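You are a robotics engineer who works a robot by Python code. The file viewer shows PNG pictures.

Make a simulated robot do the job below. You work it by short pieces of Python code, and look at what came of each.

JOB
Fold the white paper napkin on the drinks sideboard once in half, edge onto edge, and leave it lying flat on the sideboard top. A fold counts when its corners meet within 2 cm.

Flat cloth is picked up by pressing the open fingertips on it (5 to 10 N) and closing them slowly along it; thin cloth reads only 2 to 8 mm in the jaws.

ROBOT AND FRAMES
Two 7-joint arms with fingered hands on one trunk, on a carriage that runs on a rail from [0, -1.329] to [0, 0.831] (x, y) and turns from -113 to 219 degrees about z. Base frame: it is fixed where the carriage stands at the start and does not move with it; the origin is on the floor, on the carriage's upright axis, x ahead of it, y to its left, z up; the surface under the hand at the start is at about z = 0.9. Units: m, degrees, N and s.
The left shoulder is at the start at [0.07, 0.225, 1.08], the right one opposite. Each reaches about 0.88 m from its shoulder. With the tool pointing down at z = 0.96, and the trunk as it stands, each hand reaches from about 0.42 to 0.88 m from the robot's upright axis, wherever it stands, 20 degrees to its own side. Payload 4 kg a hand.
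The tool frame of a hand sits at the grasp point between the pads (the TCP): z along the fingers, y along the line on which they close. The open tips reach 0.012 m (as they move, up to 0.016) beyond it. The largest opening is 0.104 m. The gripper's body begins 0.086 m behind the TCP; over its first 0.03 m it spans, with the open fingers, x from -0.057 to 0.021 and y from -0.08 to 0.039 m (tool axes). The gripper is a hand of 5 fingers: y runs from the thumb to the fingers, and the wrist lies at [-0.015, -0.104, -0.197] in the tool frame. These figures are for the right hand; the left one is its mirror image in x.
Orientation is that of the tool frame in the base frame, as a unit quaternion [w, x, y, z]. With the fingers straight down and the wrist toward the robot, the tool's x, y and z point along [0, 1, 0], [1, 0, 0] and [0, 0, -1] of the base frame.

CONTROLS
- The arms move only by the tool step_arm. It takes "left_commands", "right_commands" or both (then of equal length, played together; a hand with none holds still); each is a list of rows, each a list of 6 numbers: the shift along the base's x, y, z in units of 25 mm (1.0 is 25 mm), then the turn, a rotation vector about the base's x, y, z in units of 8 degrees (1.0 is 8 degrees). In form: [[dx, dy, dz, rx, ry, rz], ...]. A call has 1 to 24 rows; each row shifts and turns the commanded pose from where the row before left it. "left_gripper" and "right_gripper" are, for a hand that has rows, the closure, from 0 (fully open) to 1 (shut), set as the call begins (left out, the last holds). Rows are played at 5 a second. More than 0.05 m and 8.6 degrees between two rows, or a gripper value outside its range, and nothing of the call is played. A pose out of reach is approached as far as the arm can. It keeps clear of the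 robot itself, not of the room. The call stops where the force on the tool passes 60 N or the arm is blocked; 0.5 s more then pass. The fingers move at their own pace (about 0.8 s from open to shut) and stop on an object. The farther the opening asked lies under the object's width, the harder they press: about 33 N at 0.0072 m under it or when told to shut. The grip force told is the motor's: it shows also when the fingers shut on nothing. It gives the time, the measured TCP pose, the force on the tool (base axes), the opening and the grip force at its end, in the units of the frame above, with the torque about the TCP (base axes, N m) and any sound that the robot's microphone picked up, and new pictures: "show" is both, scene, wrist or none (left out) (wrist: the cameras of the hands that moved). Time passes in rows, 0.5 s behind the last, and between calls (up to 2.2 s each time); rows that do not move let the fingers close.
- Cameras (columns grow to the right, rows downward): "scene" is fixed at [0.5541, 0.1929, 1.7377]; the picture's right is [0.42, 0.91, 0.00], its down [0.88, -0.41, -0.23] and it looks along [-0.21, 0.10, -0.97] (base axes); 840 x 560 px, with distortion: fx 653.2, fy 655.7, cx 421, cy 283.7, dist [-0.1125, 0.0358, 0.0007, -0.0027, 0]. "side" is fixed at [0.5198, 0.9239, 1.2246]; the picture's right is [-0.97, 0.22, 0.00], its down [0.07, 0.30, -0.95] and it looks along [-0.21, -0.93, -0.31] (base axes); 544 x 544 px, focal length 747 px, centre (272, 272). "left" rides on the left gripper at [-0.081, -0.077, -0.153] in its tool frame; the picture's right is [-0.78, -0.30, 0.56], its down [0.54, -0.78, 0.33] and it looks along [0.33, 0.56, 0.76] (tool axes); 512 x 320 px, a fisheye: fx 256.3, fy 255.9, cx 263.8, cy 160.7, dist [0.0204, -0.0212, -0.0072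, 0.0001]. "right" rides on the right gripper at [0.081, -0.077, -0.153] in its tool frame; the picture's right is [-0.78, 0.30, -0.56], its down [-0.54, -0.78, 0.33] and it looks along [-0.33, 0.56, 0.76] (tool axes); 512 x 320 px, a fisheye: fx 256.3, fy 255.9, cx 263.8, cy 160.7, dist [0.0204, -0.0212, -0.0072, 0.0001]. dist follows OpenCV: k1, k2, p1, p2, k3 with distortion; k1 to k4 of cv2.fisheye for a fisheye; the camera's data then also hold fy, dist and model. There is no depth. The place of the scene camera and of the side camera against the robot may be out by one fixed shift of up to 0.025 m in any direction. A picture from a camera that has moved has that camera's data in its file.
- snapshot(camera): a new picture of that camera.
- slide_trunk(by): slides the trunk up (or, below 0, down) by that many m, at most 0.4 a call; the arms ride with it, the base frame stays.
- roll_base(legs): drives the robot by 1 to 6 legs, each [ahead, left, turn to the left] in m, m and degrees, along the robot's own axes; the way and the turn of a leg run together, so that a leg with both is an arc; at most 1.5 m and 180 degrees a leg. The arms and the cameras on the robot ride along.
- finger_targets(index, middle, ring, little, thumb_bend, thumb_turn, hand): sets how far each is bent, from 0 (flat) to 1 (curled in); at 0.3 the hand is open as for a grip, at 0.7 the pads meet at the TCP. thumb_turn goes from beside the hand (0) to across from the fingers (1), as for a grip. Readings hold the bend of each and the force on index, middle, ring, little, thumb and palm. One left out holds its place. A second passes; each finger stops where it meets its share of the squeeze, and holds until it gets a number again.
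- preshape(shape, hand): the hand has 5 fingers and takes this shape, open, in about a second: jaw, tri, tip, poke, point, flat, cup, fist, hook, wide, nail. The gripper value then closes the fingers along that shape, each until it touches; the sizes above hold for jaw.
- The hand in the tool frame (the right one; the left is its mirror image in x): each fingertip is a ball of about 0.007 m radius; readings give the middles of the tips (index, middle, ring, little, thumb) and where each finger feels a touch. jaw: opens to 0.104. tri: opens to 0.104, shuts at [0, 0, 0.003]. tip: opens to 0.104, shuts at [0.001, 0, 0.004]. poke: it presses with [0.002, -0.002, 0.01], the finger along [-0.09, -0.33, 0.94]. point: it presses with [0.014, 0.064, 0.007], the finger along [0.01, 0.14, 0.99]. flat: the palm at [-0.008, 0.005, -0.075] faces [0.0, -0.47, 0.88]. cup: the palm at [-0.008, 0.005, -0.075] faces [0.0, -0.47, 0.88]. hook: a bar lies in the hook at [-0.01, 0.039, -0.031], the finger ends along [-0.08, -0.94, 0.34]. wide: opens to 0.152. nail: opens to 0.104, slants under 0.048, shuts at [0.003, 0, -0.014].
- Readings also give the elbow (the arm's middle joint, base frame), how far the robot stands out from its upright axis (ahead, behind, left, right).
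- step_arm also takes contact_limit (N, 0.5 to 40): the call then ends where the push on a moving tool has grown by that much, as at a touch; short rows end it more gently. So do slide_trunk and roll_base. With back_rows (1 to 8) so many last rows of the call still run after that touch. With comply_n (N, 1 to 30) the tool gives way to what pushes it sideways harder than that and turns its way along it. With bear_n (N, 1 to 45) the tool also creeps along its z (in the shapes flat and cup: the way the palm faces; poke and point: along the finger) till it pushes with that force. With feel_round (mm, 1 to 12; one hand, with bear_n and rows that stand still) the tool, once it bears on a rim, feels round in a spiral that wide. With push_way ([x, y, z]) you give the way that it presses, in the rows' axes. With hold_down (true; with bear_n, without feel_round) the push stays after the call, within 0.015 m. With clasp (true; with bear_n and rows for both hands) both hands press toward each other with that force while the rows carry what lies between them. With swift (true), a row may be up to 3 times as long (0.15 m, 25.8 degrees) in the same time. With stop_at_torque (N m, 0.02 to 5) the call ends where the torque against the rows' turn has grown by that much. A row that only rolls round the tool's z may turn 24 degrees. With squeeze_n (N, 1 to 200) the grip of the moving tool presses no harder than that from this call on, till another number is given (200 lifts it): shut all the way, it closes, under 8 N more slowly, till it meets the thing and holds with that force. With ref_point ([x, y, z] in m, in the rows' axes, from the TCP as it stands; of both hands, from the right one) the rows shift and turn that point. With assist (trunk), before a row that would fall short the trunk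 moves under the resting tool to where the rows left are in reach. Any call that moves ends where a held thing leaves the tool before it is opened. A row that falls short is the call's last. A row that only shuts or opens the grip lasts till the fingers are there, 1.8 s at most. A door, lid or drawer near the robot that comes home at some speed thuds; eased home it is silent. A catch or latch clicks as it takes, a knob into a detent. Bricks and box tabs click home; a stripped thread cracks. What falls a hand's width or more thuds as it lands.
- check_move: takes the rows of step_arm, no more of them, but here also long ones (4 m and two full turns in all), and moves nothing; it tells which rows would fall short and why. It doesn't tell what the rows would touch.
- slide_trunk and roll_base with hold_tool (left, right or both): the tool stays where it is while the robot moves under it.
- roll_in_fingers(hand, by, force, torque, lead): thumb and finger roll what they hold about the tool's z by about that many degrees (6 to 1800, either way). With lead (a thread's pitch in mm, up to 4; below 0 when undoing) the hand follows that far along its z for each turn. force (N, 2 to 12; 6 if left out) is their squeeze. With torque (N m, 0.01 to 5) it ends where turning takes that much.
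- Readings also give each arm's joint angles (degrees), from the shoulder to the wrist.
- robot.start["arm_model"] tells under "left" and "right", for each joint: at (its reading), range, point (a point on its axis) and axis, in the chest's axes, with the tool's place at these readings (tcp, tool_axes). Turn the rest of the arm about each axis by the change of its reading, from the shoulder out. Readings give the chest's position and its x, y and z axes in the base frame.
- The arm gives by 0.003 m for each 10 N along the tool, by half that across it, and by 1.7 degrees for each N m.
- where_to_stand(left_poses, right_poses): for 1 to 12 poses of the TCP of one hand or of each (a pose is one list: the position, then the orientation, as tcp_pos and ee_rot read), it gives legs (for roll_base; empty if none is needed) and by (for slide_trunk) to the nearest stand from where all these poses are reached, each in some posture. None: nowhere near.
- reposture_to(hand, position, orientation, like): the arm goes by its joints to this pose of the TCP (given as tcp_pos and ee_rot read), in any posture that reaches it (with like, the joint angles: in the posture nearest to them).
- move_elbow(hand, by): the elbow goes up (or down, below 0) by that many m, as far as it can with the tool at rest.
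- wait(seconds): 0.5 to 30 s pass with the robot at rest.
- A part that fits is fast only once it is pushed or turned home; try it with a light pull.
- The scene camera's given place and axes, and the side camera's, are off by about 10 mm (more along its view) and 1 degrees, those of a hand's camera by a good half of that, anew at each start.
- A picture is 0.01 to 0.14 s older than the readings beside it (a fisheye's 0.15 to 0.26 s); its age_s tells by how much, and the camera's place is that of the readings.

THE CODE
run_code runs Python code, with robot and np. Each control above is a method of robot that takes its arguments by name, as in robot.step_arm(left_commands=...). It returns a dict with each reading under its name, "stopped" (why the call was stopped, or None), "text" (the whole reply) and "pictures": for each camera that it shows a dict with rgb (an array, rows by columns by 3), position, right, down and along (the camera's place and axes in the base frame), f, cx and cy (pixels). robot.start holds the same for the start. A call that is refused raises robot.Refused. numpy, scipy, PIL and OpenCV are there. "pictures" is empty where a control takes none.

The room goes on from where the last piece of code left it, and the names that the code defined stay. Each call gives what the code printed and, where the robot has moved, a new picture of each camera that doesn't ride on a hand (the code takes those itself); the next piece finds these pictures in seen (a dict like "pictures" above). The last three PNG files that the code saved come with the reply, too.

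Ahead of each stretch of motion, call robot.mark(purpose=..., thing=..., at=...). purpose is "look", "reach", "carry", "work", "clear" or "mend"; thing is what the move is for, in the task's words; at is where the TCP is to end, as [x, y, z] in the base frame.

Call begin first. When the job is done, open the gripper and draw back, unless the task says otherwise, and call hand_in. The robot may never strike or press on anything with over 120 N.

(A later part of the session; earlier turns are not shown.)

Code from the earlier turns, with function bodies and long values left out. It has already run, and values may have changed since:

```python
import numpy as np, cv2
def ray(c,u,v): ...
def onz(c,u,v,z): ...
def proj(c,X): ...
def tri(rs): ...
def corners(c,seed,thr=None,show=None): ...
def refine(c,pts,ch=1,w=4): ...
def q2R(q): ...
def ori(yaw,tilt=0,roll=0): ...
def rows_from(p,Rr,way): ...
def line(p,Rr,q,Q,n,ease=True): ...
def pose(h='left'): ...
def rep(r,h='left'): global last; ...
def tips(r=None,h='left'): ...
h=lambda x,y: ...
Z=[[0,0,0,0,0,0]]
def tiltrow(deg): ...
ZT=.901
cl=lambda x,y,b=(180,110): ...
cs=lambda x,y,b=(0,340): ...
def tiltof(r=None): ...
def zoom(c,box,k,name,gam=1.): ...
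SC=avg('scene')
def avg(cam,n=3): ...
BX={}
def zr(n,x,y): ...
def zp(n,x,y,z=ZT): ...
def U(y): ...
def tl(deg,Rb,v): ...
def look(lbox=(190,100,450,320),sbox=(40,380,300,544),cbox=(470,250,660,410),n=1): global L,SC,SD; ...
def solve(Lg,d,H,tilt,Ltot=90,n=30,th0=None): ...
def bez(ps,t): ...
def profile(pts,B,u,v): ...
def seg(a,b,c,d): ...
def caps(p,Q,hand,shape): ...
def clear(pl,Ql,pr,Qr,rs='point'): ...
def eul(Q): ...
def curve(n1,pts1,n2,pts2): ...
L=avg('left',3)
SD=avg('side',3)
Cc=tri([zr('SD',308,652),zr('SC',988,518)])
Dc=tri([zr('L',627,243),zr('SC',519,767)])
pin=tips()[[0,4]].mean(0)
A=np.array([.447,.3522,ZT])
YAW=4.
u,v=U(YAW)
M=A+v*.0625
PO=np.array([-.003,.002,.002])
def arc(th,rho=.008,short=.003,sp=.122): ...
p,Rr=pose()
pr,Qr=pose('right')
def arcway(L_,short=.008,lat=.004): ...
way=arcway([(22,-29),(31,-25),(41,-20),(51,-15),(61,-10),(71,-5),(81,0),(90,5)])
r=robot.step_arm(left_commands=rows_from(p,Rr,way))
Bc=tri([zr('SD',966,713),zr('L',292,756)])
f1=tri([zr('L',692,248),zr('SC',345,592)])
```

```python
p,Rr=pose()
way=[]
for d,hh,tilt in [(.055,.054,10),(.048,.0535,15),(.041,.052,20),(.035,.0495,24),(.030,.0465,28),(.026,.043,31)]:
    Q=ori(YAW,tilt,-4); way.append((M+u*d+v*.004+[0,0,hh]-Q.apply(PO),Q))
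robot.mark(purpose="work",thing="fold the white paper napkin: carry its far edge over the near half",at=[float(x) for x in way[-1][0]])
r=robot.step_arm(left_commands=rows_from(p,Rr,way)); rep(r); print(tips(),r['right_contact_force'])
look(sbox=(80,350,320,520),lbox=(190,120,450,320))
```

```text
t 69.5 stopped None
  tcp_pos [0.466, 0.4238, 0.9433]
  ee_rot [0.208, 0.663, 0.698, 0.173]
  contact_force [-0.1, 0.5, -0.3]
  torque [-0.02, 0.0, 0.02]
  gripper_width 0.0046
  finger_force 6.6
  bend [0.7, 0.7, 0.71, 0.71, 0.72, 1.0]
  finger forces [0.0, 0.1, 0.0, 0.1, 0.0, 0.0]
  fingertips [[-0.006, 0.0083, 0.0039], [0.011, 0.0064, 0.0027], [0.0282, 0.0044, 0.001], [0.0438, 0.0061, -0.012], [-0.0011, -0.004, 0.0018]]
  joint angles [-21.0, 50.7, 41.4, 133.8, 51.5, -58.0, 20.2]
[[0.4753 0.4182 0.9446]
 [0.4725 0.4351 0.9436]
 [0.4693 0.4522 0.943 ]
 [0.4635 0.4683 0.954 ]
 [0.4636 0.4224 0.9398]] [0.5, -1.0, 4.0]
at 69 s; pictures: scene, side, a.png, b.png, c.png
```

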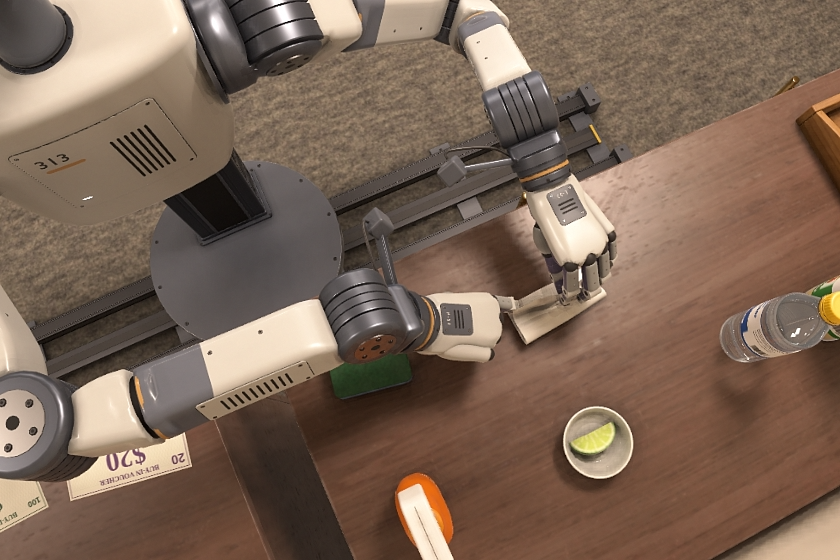

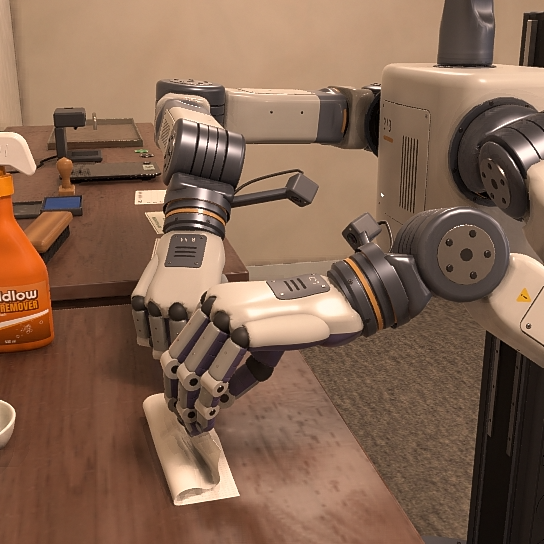

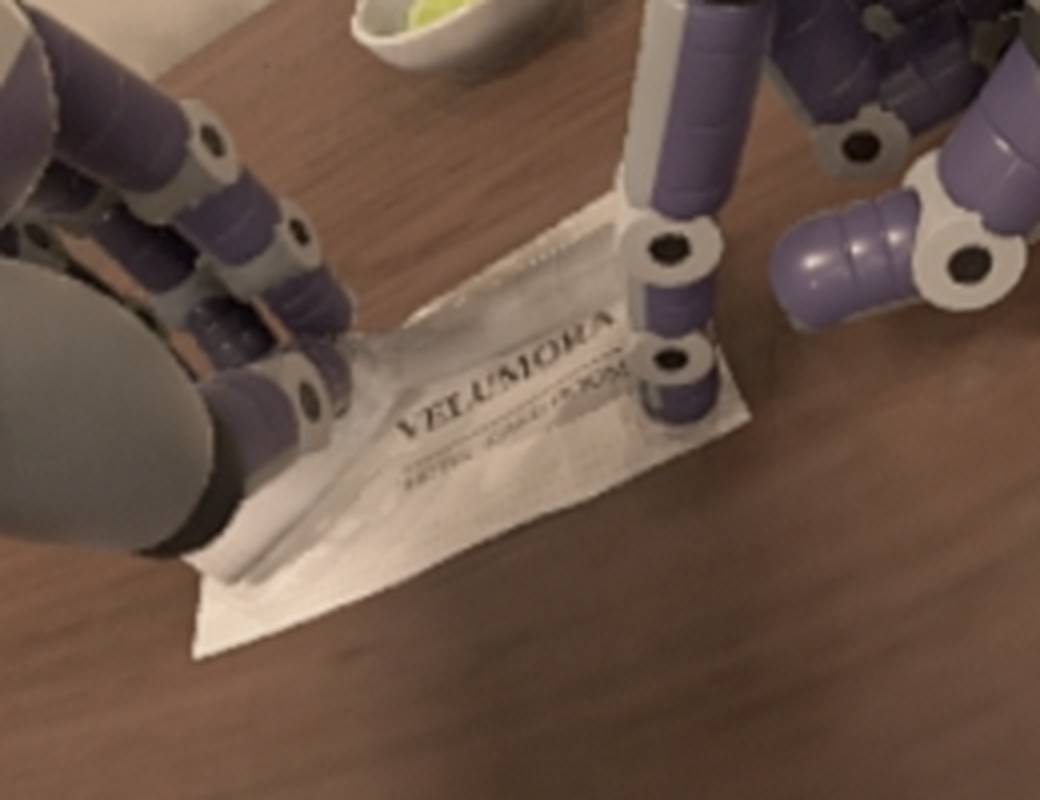

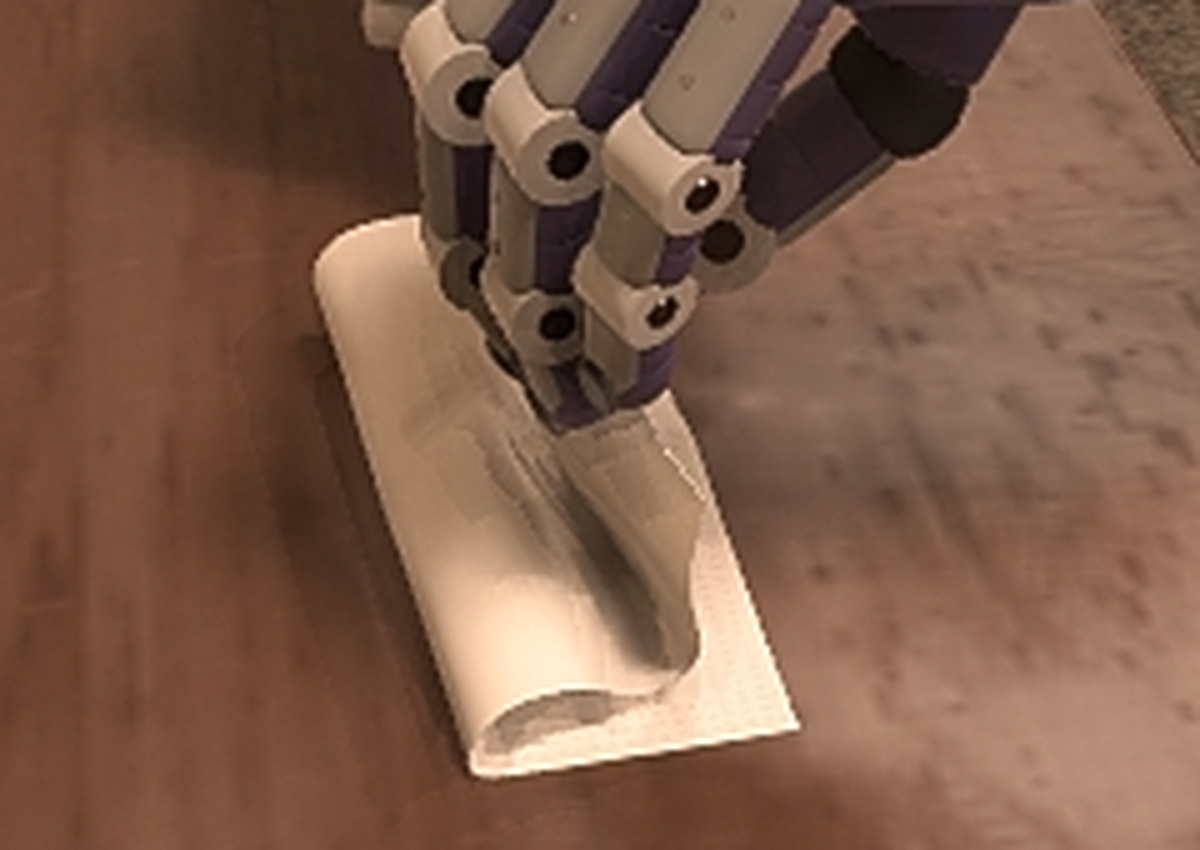

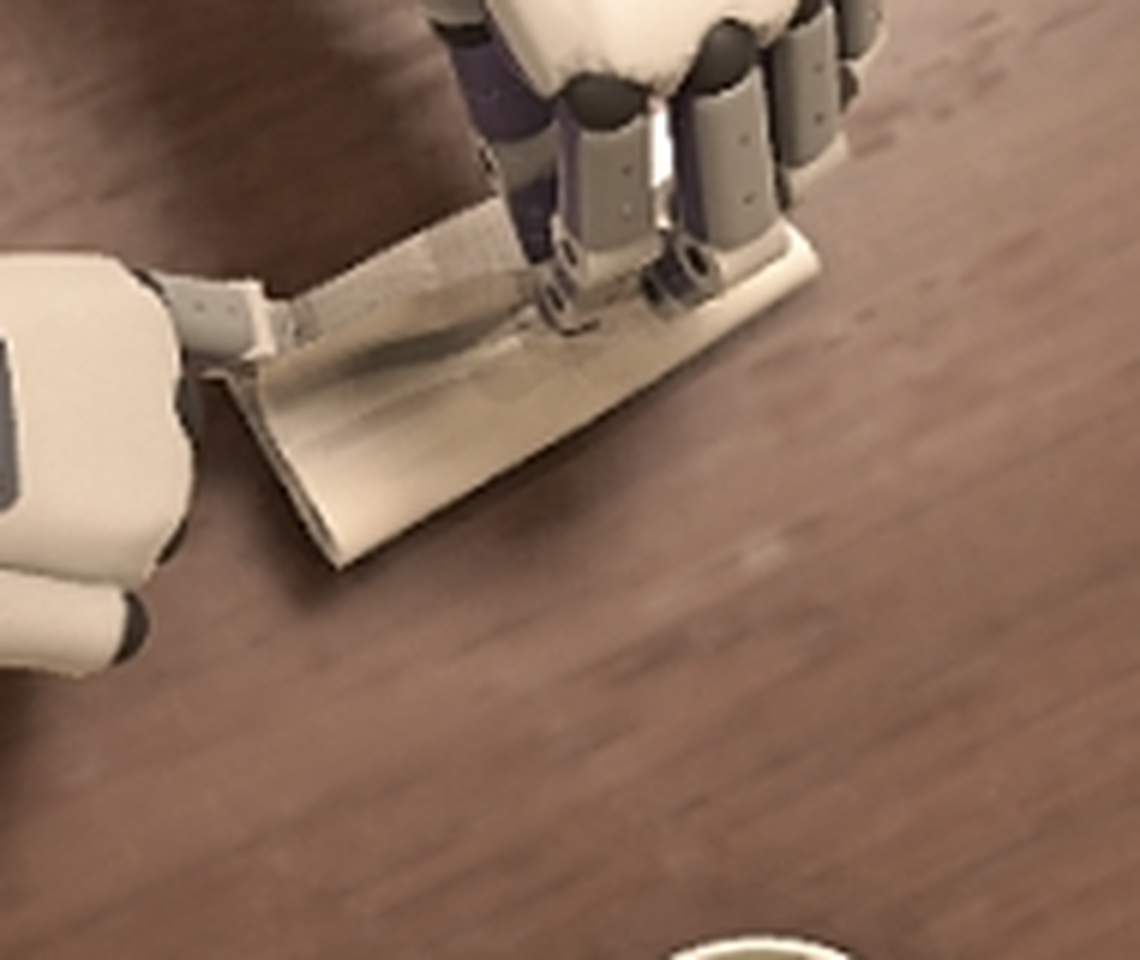

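```python
Bc=tri([zr('SD',801,727),zr('L',194,659)]);print(Bc)
profile([(801,727),(700,745),(600,762),(520,776),(485,777),(471,765),(478,735),(505,708),(550,692),(600,690),(640,697),(675,682),(697,655),(692,600),(692,560),(703,500)],Bc[0],u,v)
print('A',zp('L',752,417),'foldA',tri([zr('SD',314,268),zr('SC',340,570)]))
p,Rr=pose();pr,Qr=pose('right')
t0=tips(h='right')[0]; off=t0-pr
def P_(d,lat,hh): return M+u*d+v*lat+[0,0,hh]
tp=[t0+[0,0,.005],t0-v*.010+[0,0,.009],t0-v*.022+[0,0,.013],P_(.018,-.080,.028),P_(.029,-.079,.036),P_(.038,-.071,.041),P_(.043,-.058,.042),P_(.045,-.046,.040),P_(.045,-.038,.036)]
wayR=[(x-off,Qr) for x in tp]
wayL=[(p,Rr)]*3
for d,hh,tilt in [(.022,.039,33),(.018,.034,35),(.015,.029,36.5),(.012,.024,38),(.010,.020,39),(.009,.018,40)]:
    Q=ori(YAW,tilt,-3); wayL.append((P_(d,.004,hh)-Q.apply(PO),Q))
for (a,b),(c_,d_) in zip(wayL,wayR): print(a,c_,clear(a,b,c_,d_))
rowsL=rows_from(p,Rr,wayL);rowsR=rows_from(pr,Qr,wayR)
c=robot.check_move(left_commands=rowsL,right_commands=rowsR)['text'];print(c)
if 'short' not in c:
    robot.mark(purpose="work",thing="fold the white paper napkin: lay edge onto edge, holding finger out to above the fold",at=[float(x) for x in wayL[-1][0]])
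    r=robot.step_arm(left_commands=rowsL,right_commands=rowsR); rep(r); print(tips(),tips(h='right')[0],r['right_contact_force'])
    look(sbox=(100,350,340,520),lbox=(190,120,450,320))
```

```text
(array([0.441 , 0.4773, 0.9013]), [np.float64(0.0006219931828774215), np.float64(0.0006219931828774637)])
[[  0.6   0.7   0. ]
 [ 15.2   0.7  14.7]
 [ 29.5   0.8  29. ]
 [ 40.8   0.9  40.2]
 [ 45.7   1.7  45.2]
 [ 47.5   4.   48.2]
 [ 46.4   8.6  52.9]
 [ 42.5  12.2  58.1]
 [ 36.2  13.5  64.6]
 [ 29.2  12.4  71.7]
 [ 23.6  10.2  77.7]
 [ 18.6  11.6  82.9]
 [ 15.4  15.4  87.8]
 [ 15.9  24.3  96.8]
 [ 15.7  30.6 103.1]
 [ 14.   39.8 112.4]]
A [0.446 0.355 0.901] foldA (array([0.5024, 0.3517, 0.9163]), [np.float64(0.001167149595242672), np.float64(0.0011671495952427606)])
[0.466  0.4238 0.9433] [0.446  0.3012 0.9072] (0.042, 'thumb', 'index')
[0.466  0.4238 0.9433] [0.4467 0.2912 0.9112] (0.05, 'thumb', 'index')
[0.466  0.4238 0.9433] [0.4475 0.2793 0.9152] (0.061, 'thumb', 'index')
[0.4614 0.423  0.9405] [0.4581 0.2732 0.9247] (0.063, 'index2', 'index')
[0.4574 0.4227 0.9354] [0.469  0.2749 0.9327] (0.06, 'index2', 'index')
[0.4544 0.4225 0.9303] [0.4774 0.2835 0.9377] (0.054, 'index2', 'index')
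[0.4514 0.4223 0.9252] [0.4815 0.2968 0.9387] (0.045, 'index2', 'index')
[0.4494 0.4221 0.9212] [0.4826 0.309  0.9367] (0.037, 'index2', 'index')
[0.4484 0.4221 0.9191] [0.4821 0.3169 0.9327] (0.031, 'index2', 'index')
every row is in reach
left fingertips at the last pose, as now bent (base frame): [[0.457, 0.416, 0.922], [0.455, 0.433, 0.921], [0.451, 0.449, 0.92], [0.444, 0.464, 0.931], [0.446, 0.42, 0.916]]
right fingertips at the last pose, as now bent (base frame): [[0.492, 0.38, 0.934], [0.489, 0.304, 0.988], [0.502, 0.296, 0.993], [0.514, 0.292, 0.997], [0.477, 0.351, 0.959]]
t 72.2 stopped None
  tcp_pos [0.4478, 0.421, 0.9194]
  ee_rot [0.251, 0.646, 0.682, 0.235]
  contact_force [0.6, 0.4, 0.4]
  torque [0.02, -0.05, 0.04]
  gripper_width 0.0047
  finger_force 7.5
  bend [0.7, 0.7, 0.71, 0.71, 0.72, 1.0]
  finger forces [0.1, 0.0, 0.1, 0.0, 0.0, 0.1]
  fingertips [[-0.006, 0.0083, 0.0039], [0.011, 0.0064, 0.0027], [0.0282, 0.0044, 0.001], [0.0438, 0.0061, -0.012], [-0.0011, -0.004, 0.0018]]
  joint angles [-27.4, 37.9, 42.1, 137.2, 46.5, -45.5, 11.7]
[[0.4569 0.4155 0.922 ]
 [0.454  0.4323 0.921 ]
 [0.4507 0.4494 0.9204]
 [0.443  0.4651 0.9308]
 [0.446  0.4197 0.9155]] [0.4915 0.3809 0.9339] [-0.5, -0.7, 0.0]
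at 72 s; pictures: scene, side, a.png, b.png, c.png
```

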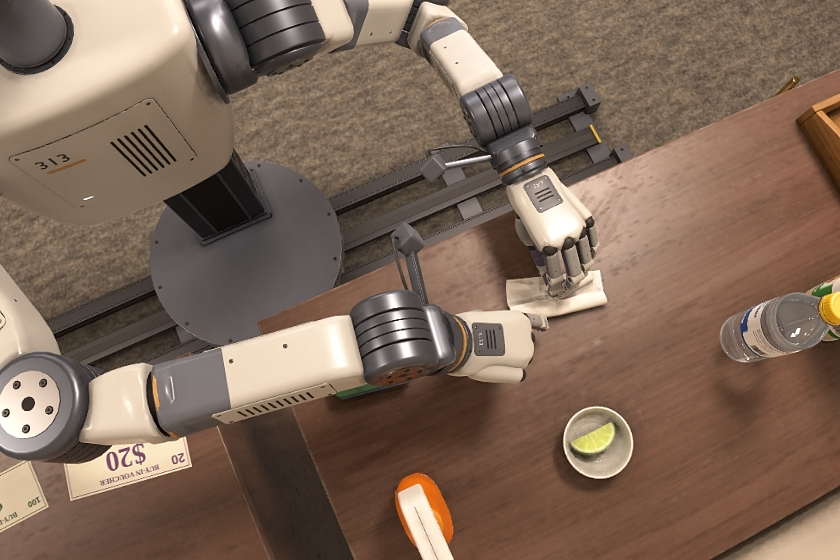

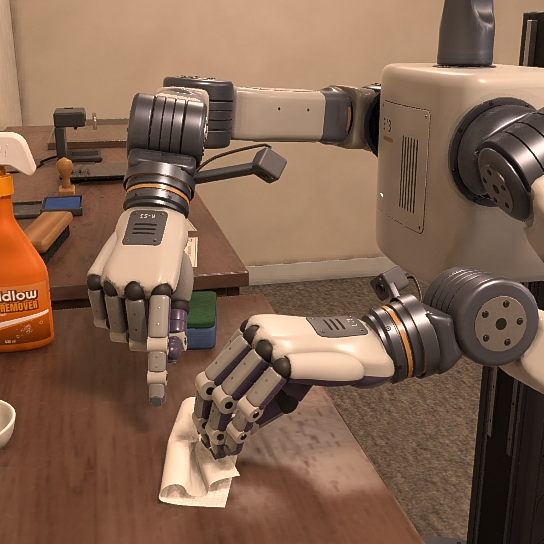

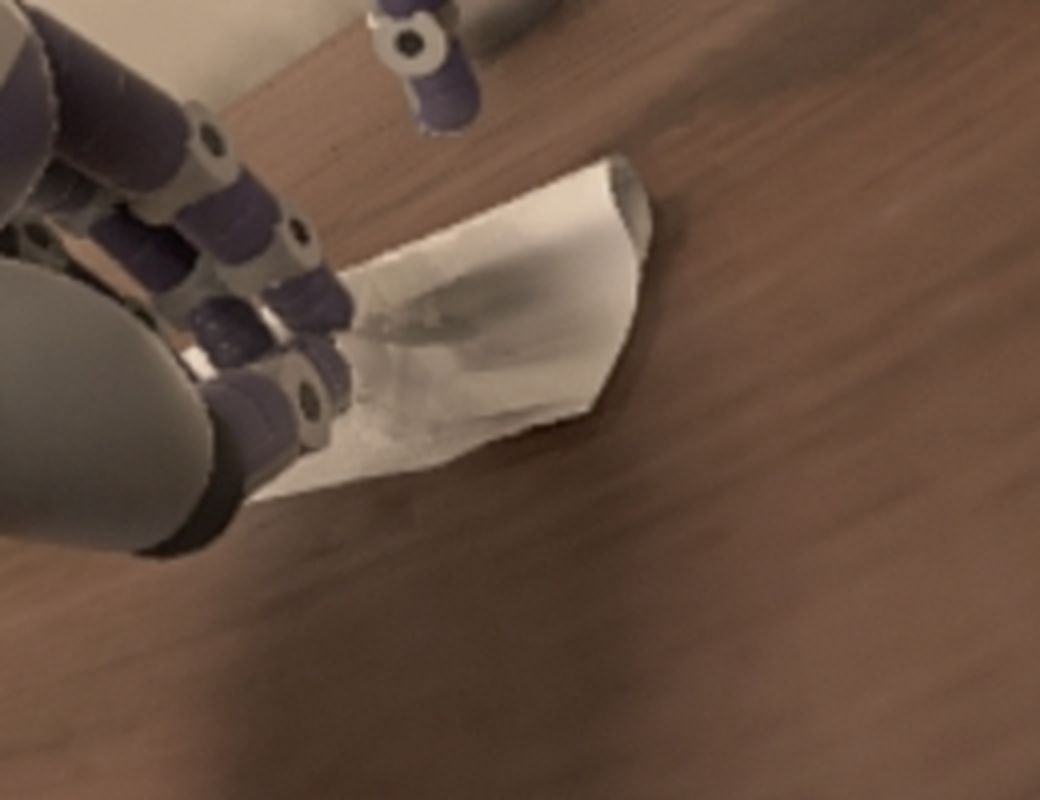

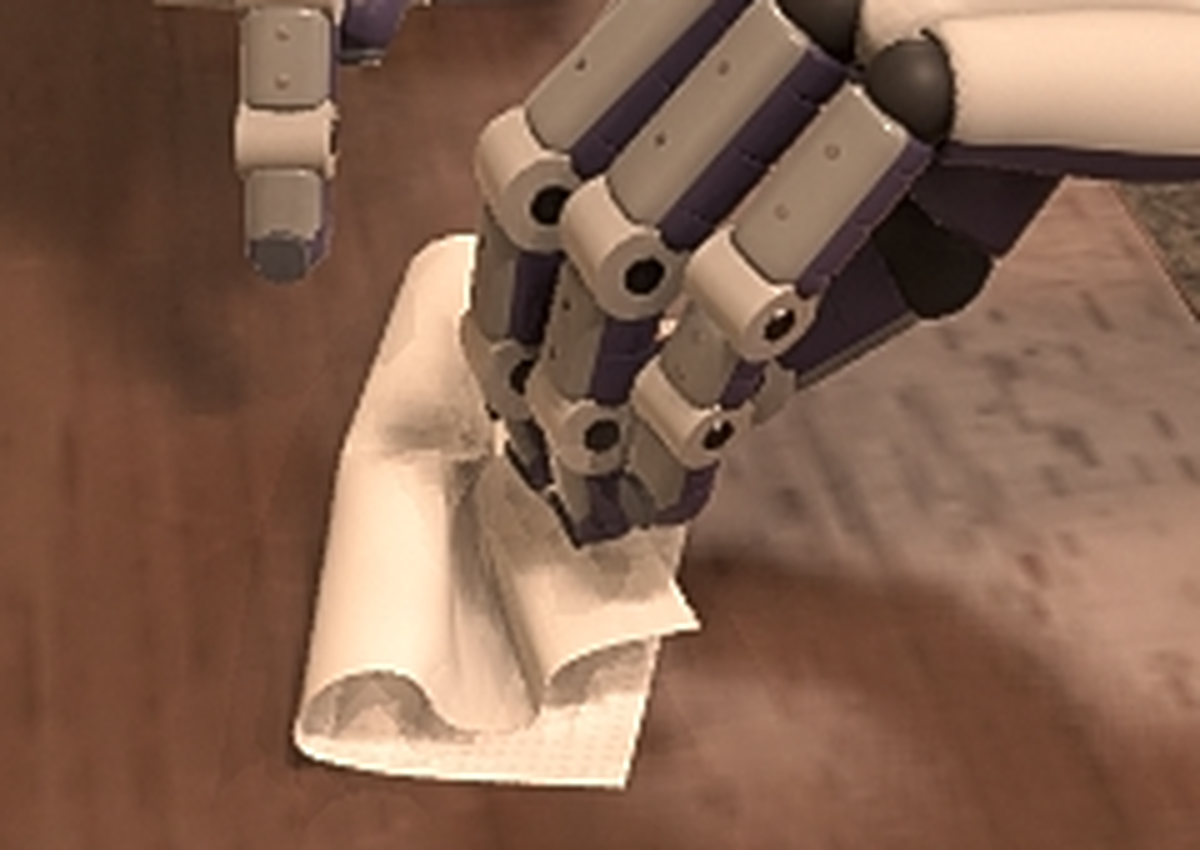

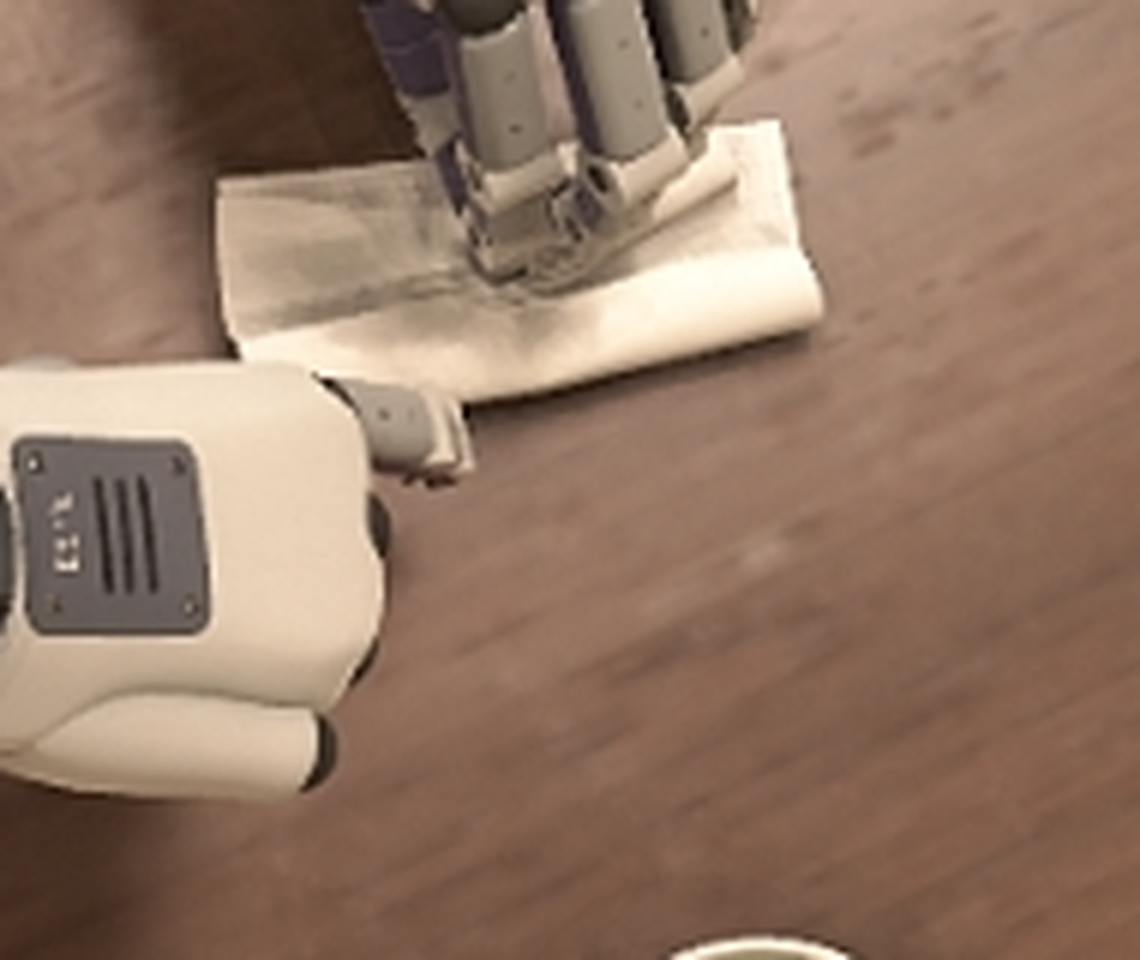

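```python
look(sbox=(140,380,270,520),lbox=(240,140,380,260),cbox=(495,255,620,335),n=2)
zoom(SD,(140,380,270,520),8,'b.png');BX['SD']=((140,380,270,520),8)
zoom(L,(240,140,380,260),8,'a.png',.8);BX['L']=((240,140,380,260),8)
RC=avg('right',2); zoom(RC,(130,40,330,200),6,'c.png',1.2);BX['RC']=((130,40,330,200),6)
```

```text
at 72 s; pictures: b.png, a.png, c.png
```

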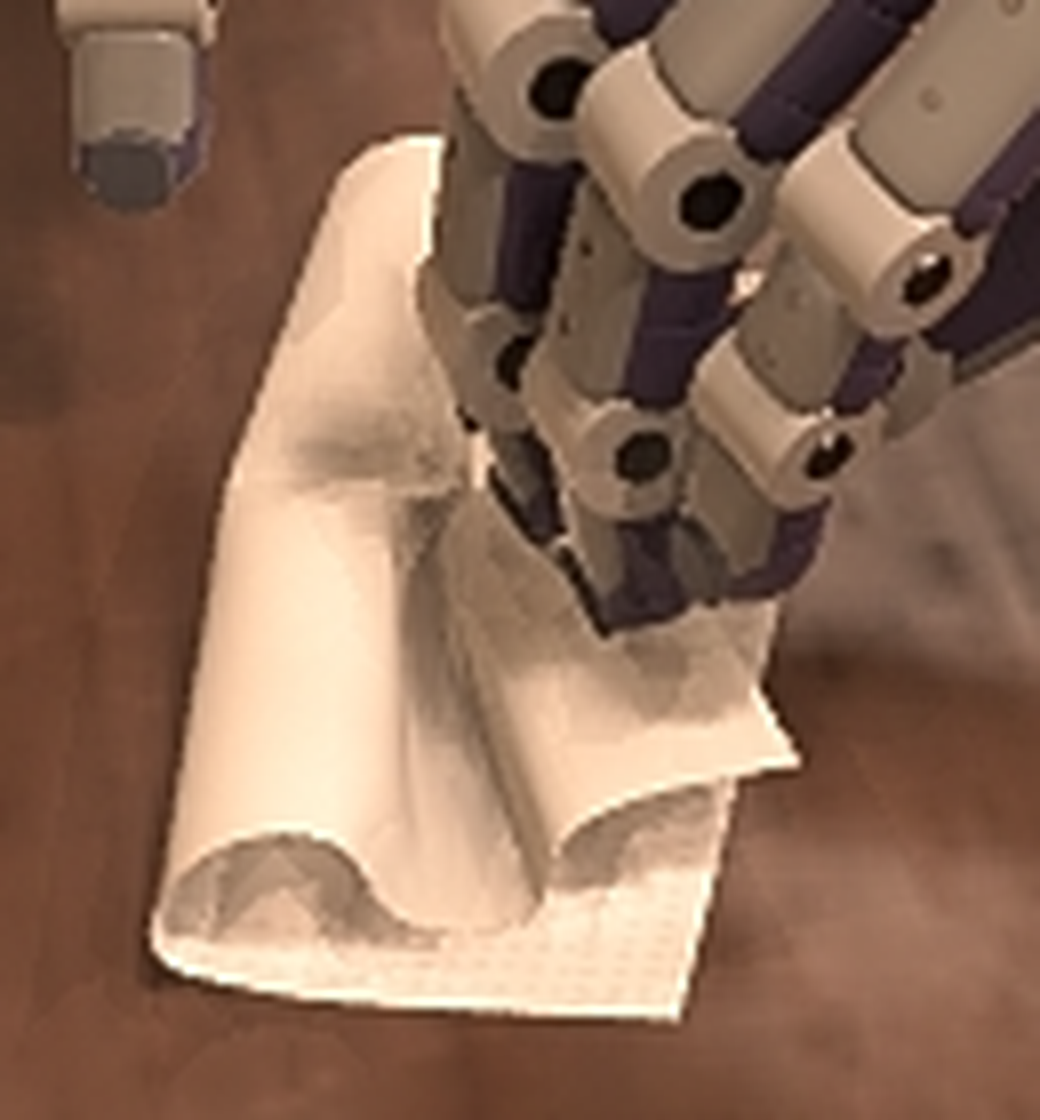

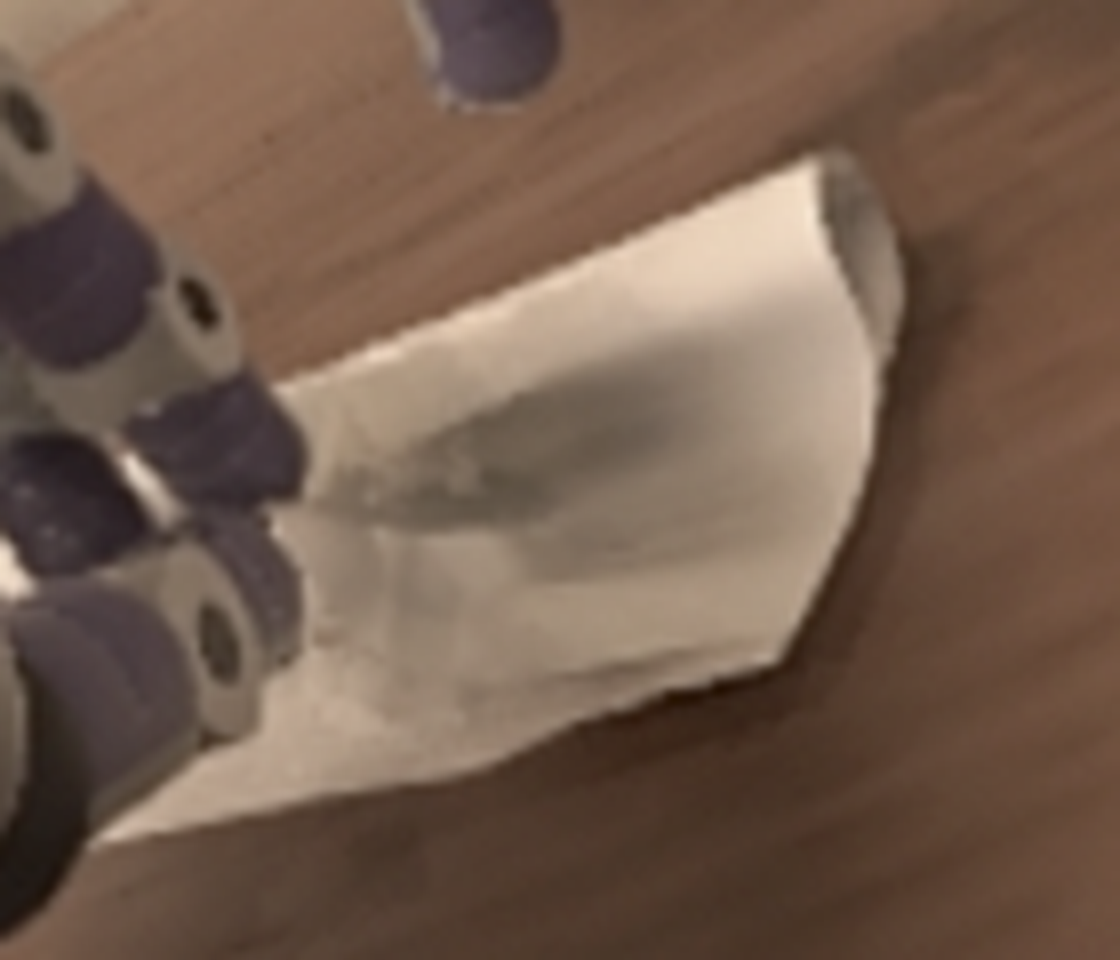

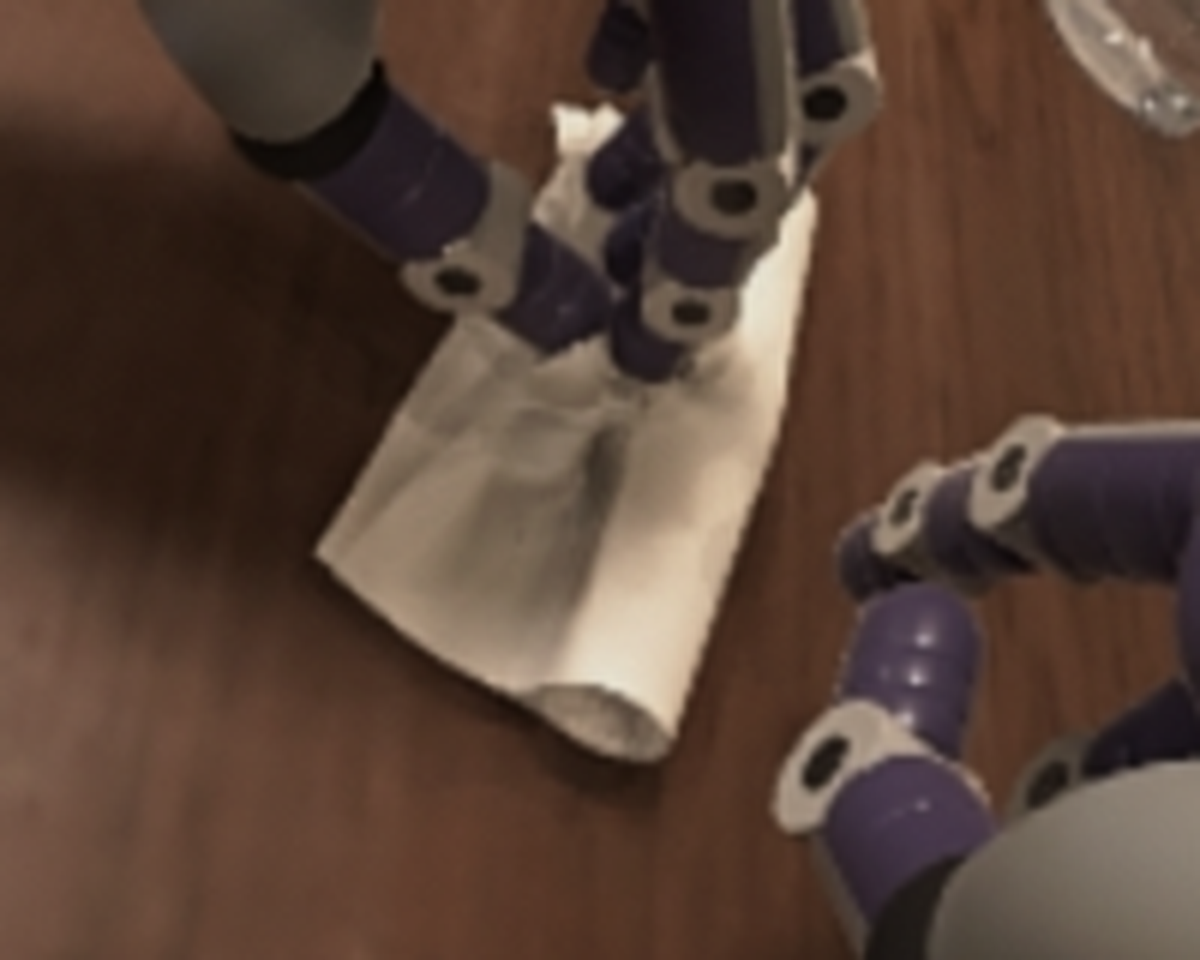

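```python
BX['SC']=((470,250,660,410),6)
Dc=tri([zr('L',780,661),zr('RC',315,553),zr('SC',217,182)]);print('D',Dc)
Bc=tri([zr('SD',682,1021),zr('SC',779,121)]);print('B',Bc,zp('SD',682,1021))
Cc=tri([zr('SD',801,766),zr('RC',551,105)]);print('C',Cc)
fB=tri([zr('SD',152,935),zr('SC',823,315)]);print('foldB',fB)
fA=tri([zr('L',850,152),zr('RC',670,745)]);print('foldA',fA)
B=zp('SD',682,1021)
yw=np.degrees(np.arctan2(*(fB[0]-B)[[1,0]]));print(yw)
u2,v2=U(yw)
profile([(682,1021),(550,1016),(400,1008),(280,997),(190,975),(157,955),(152,925),(172,880),(220,845),(280,832),(335,845),(370,885),(400,920),(450,935),(510,930),(540,905),(553,860),(590,820),(660,792),(730,776),(801,766)],B,u2,v2)
print(curve('RC',[(315,553),(400,630),(480,680),(525,692),(570,683),(620,690),(660,720),(672,745),(650,760),(600,752),(560,730)],'L',[(780,661),(830,560),(865,480),(878,390),(860,310),(825,230),(815,165),(835,148),(865,175),(895,230),(905,290),(890,355)]))
```

```text
D (array([0.4174, 0.371 , 0.9064]), [np.float64(0.0025613264759600774), np.float64(0.004731203368320926), np.float64(0.0030816955159141575)])
B (array([0.4552, 0.4885, 0.9013]), [np.float64(0.0010481565923249798), np.float64(0.0010481565923248246)]) [0.4541 0.488  0.901 ]
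C (array([0.442 , 0.4719, 0.9146]), [np.float64(0.001534426053475795), np.float64(0.0015344260534757906)])
foldB (array([0.4986, 0.4742, 0.9072]), [np.float64(0.00039520648273379803), np.float64(0.0003952064827339372)])
foldA (array([0.4706, 0.3548, 0.9147]), [np.float64(0.0024267246816711404), np.float64(0.002426724681671104)])
-17.213333384153245
[[  0.    0.    0. ]
 [ 11.5  -0.1  11.5]
 [ 24.7  -0.   24.7]
 [ 35.2   0.6  35.2]
 [ 43.    2.4  43.3]
 [ 45.9   4.3  46.7]
 [ 46.2   7.3  49.7]
 [ 44.2  11.9  54.7]
 [ 39.8  15.6  60.5]
 [ 34.5  17.2  66. ]
 [ 29.8  16.1  70.9]
 [ 26.9  12.3  75.7]
 [ 24.4   8.9  79.9]
 [ 20.    7.6  84.4]
 [ 14.8   8.4  89.7]
 [ 12.1  11.   93.5]
 [ 10.9  15.6  98.2]
 [  7.5  19.7 103.5]
 [  1.4  22.8 110.3]
 [ -4.6  24.7 116.7]
 [-10.7  26.  122.9]]
[[0.4112 0.3512 0.9411 0.0022]
 [0.4248 0.3513 0.9339 0.0004]
 [0.4393 0.354  0.9239 0.    ]
 [0.445  0.3534 0.9249 0.0001]
 [0.4512 0.3555 0.9233 0.0018]
 [0.4595 0.3572 0.9203 0.0028]
 [0.4684 0.3578 0.9159 0.0021]
 [0.4724 0.3573 0.9134 0.0009]
 [0.4685 0.3543 0.915  0.    ]
 [0.4658 0.3587 0.9053 0.    ]
 [0.4518 0.3516 0.9214 0.    ]]
at 72 s; pictures: none, as the robot has not moved
```

```python
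A=np.array([.417,.370,ZT]);YAW=-17.8;u,v=U(YAW);M=A+v*.0625
pr,Qr=pose('right');p,Rr=pose()
off=tips(h='right')[0]-pr
goal=P_(.048,-.047,0);print(goal)
tp=[P_(.060,-.036,.033),P_(.052,-.044,.031),P_(.048,-.047,.027)]+[goal+[0,0,z] for z in np.arange(.024,.002,-.003)]
way=[(x-off,Qr) for x in tp]
print(tips(h='right')[0],tp[0],[clear(p,Rr,a,b) for a,b in way[::3]])
robot.mark(purpose="work",thing="press the fold of the white paper napkin",at=[float(x) for x in goal+[0,0,.008]-off])
r=robot.step_arm(right_commands=rows_from(pr,Qr,way),contact_limit=3); rep(r,'right')
r=robot.step_arm(right_commands=Z*3,bear_n=6,hold_down=True); rep(r,'right'); print(tips(h='right')[0])
def look2(sbox=(130,380,290,520),lbox=(200,120,420,300),cbox=(480,240,630,350),ks=7,kl=5,kc=7):
    global L,SD,SC
    SD=avg('side',1);SC=avg('scene',1);L=avg('left',1)
    BX.update(L=(lbox,kl),SD=(sbox,ks),SC=(cbox,kc))
    zoom(L,lbox,kl,'a.png',.9); zoom(SD,sbox,ks,'b.png',1.2); zoom(SC,cbox,kc,'c.png',1.2)
look2()
```

```text
[0.4674 0.3701 0.901 ]
[0.4915 0.3809 0.9339] [0.4822 0.3769 0.934 ] [(0.028, 'index2', 'index'), (0.027, 'index2', 'index'), (0.028, 'index2', 'index'), (0.029, 'index2', 'index')]
t 75.7 stopped stopped in row 11 (right hand): the force on the tool changed by as much as was asked; the commanded pose now lies on the row's line, as far along as the tool got
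  tcp_pos [0.4596, 0.3055, 0.9037]
  ee_rot [0.006, 0.173, 0.985, 0.029]
  contact_force [1.0, -0.1, 0.1]
  torque [0.07, -0.01, -0.02]
  gripper_width 0.0961
  finger_force 0.1
  bend [0.29, 1.0, 1.0, 1.0, 0.98, 0.87]
  finger forces [0.0, 0.1, 0.1, 0.0, 0.1, 0.1]
  fingertips [[0.0142, 0.0624, 0.0002], [-0.0099, -0.0069, -0.0583], [-0.0249, -0.0097, -0.0631], [-0.037, -0.01, -0.0684], [0.0182, 0.0312, -0.0261]]
  joint angles [94.1, -13.7, -92.0, 73.0, -99.3, 50.1, -158.3]
t 76.7 stopped None
  tcp_pos [0.4596, 0.3075, 0.9027]
  ee_rot [0.006, 0.173, 0.984, 0.032]
  contact_force [0.8, -2.0, 4.5]
  torque [0.34, -0.05, 0.0]
  gripper_width 0.0961
  finger_force 0.0
  bend [0.29, 1.0, 1.0, 1.0, 0.98, 0.87]
  finger forces [0.1, 0.1, 0.0, 0.1, 0.0, 0.1]
  fingertips [[0.0142, 0.0624, 0.0002], [-0.0099, -0.0069, -0.0583], [-0.0249, -0.0097, -0.0631], [-0.037, -0.01, -0.0684], [0.0182, 0.0312, -0.0261]]
  joint angles [93.8, -13.6, -92.1, 73.1, -99.7, 49.5, -158.1]
[0.4675 0.3709 0.9066]
at 77 s; pictures: scene, side, a.png, b.png, c.png
```

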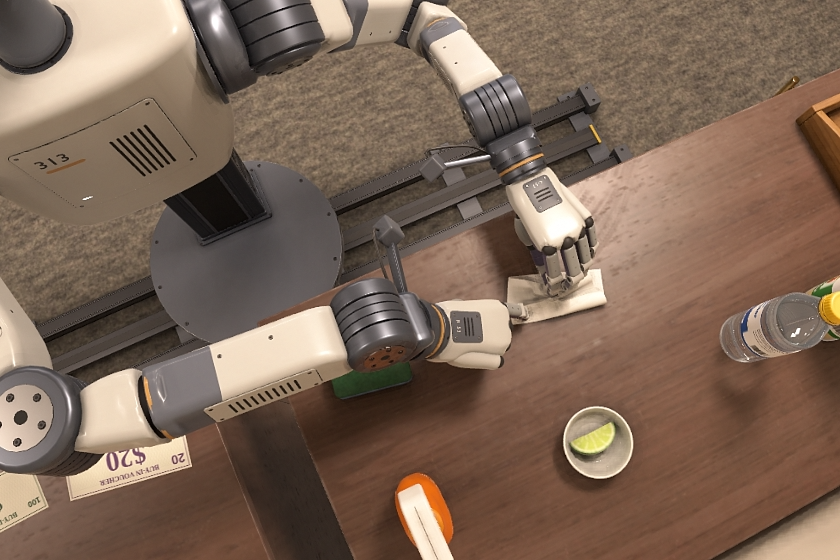

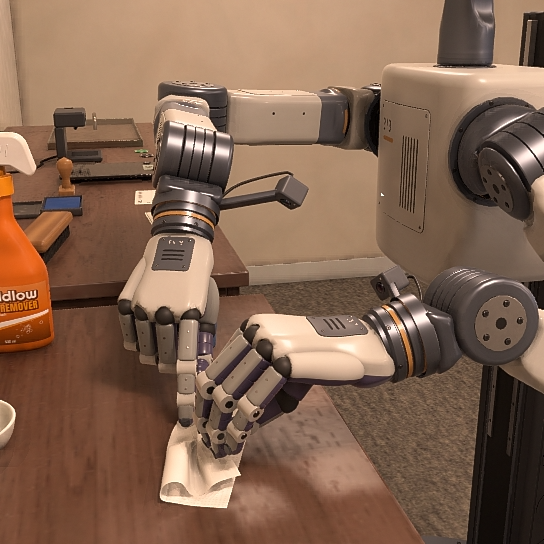

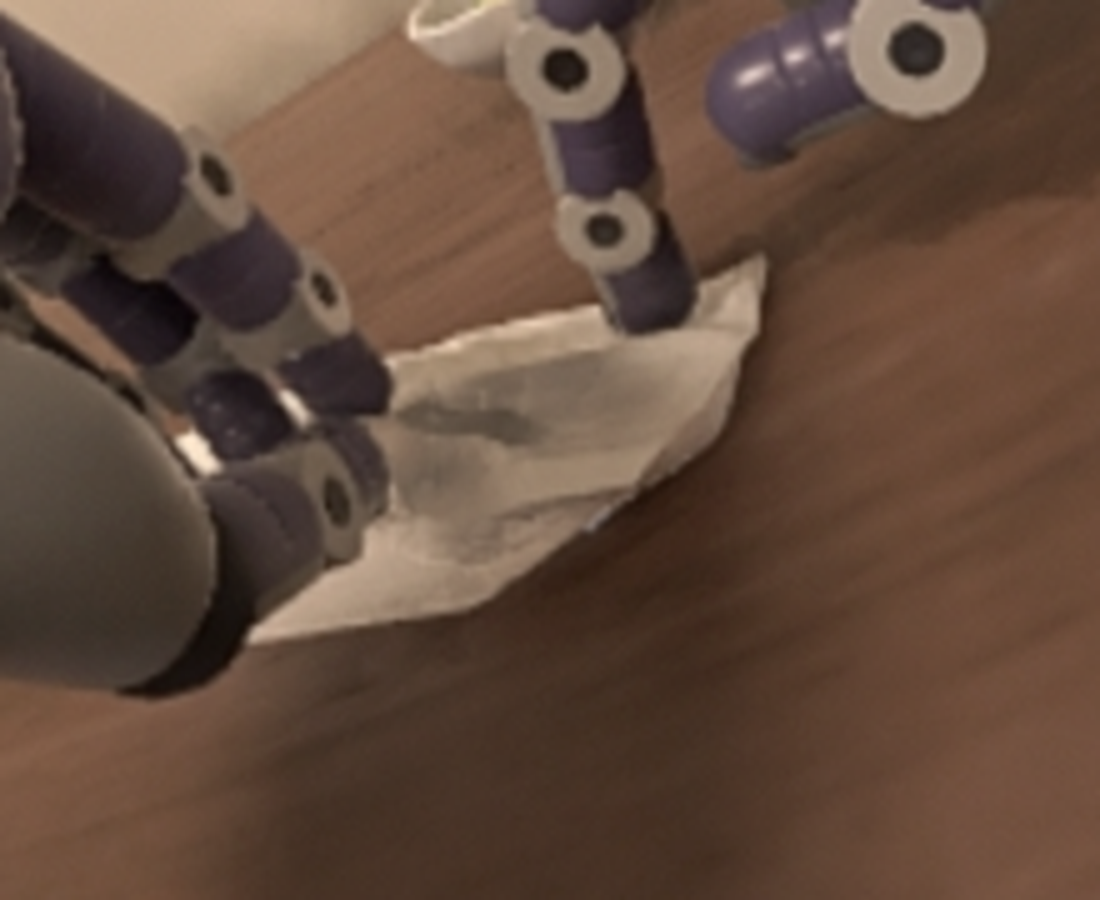

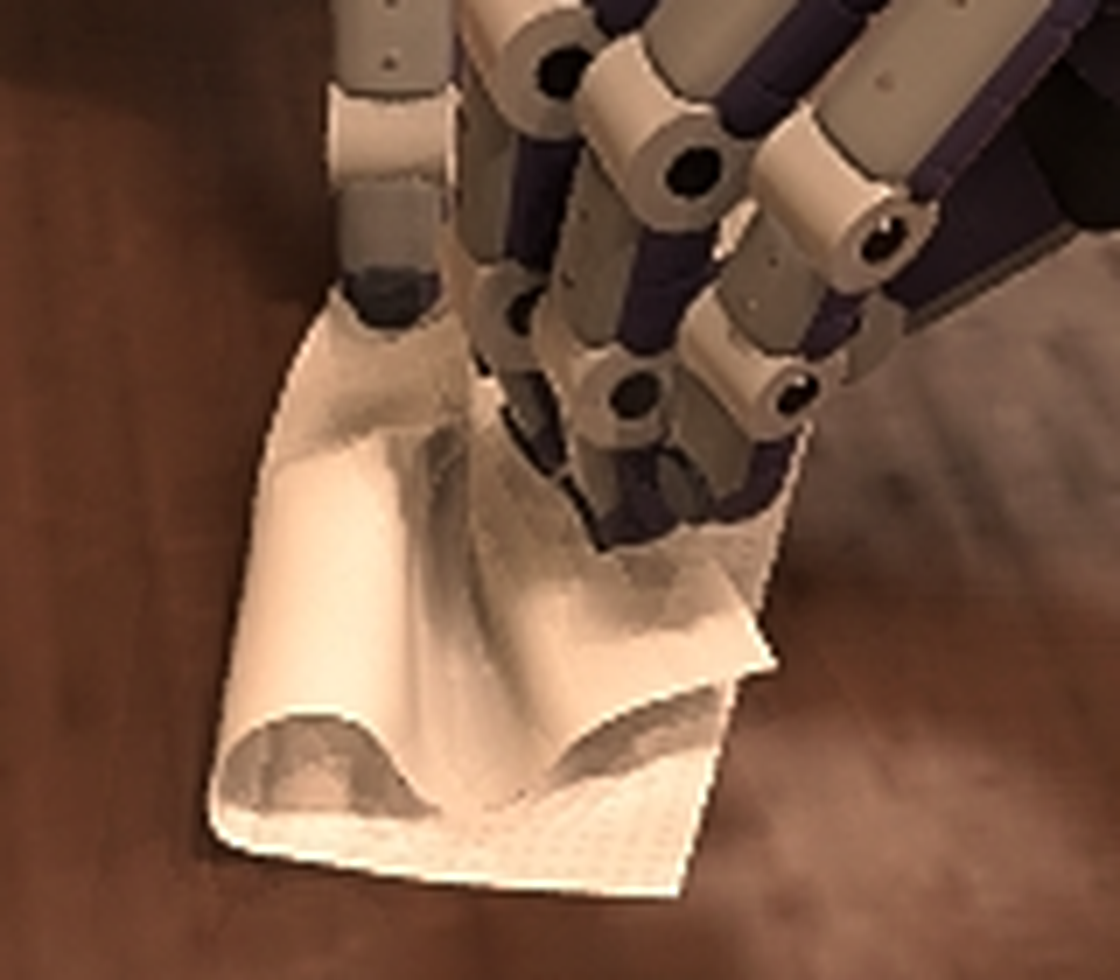

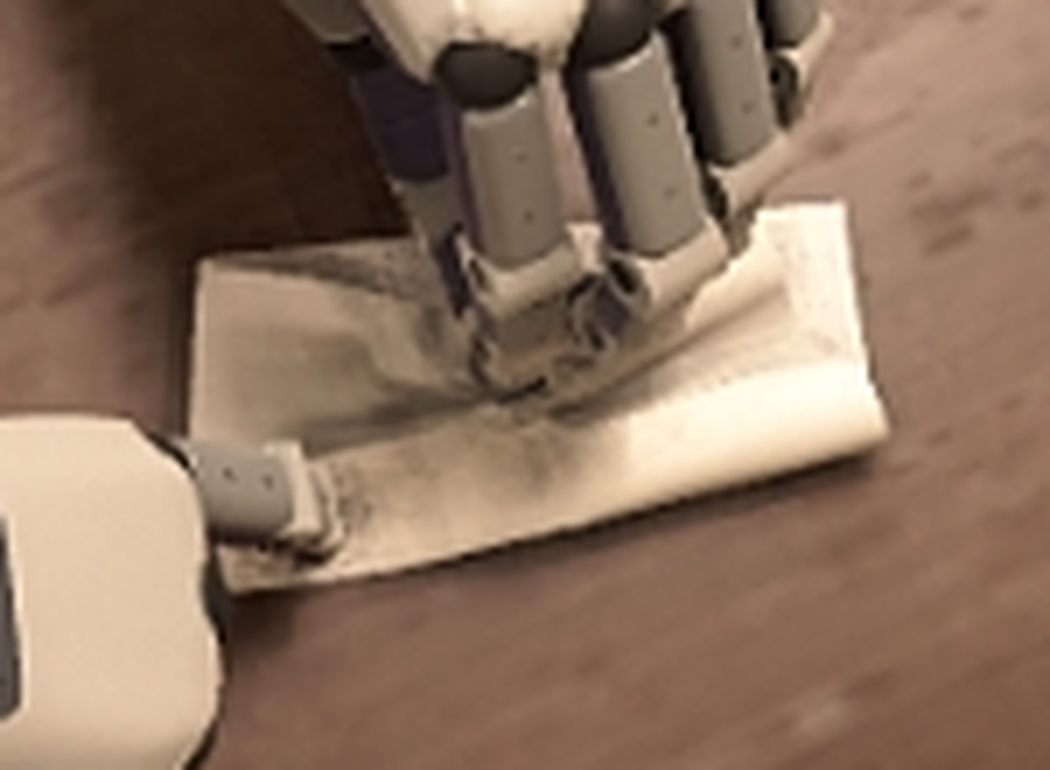

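```python
B=zp('SD',678,895);print(B,tri([zr('SD',678,895),zr('SC',845,203)]))
print('near edge pts',zp('SD',762,590),zp('SD',808,430),zp('L',250,642),zp('L',470,610),zp('SC',410,237),'AD',tri([zr('L',592,528),zr('SC',202,260)]))
print('crease A',tri([zr('L',765,255),zr('SC',232,593)]),'foldB',tri([zr('SD',209,800),zr('SC',888,432)]))
```

```text
[0.453  0.4885 0.901 ] (array([0.4544, 0.4901, 0.902 ]), [np.float64(0.0010758620568840091), np.float64(0.0010758620568840204)])
near edge pts [0.4351 0.4367 0.901 ] [0.4239 0.4052 0.901 ] [0.4359 0.4442 0.901 ] [0.4212 0.4033 0.901 ] [0.426  0.4119 0.901 ] AD (array([0.4138, 0.3763, 0.9093]), [np.float64(0.0038303589710168527), np.float64(0.003830358971016894)])
crease A (array([0.4718, 0.3519, 0.9009]), [np.float64(0.0009537970940485771), np.float64(0.0009537970940487575)]) foldB (array([0.4978, 0.4738, 0.9088]), [np.float64(0.00025348373334054485), np.float64(0.00025348373334053683)])
at 77 s; pictures: none, as the robot has not moved
```

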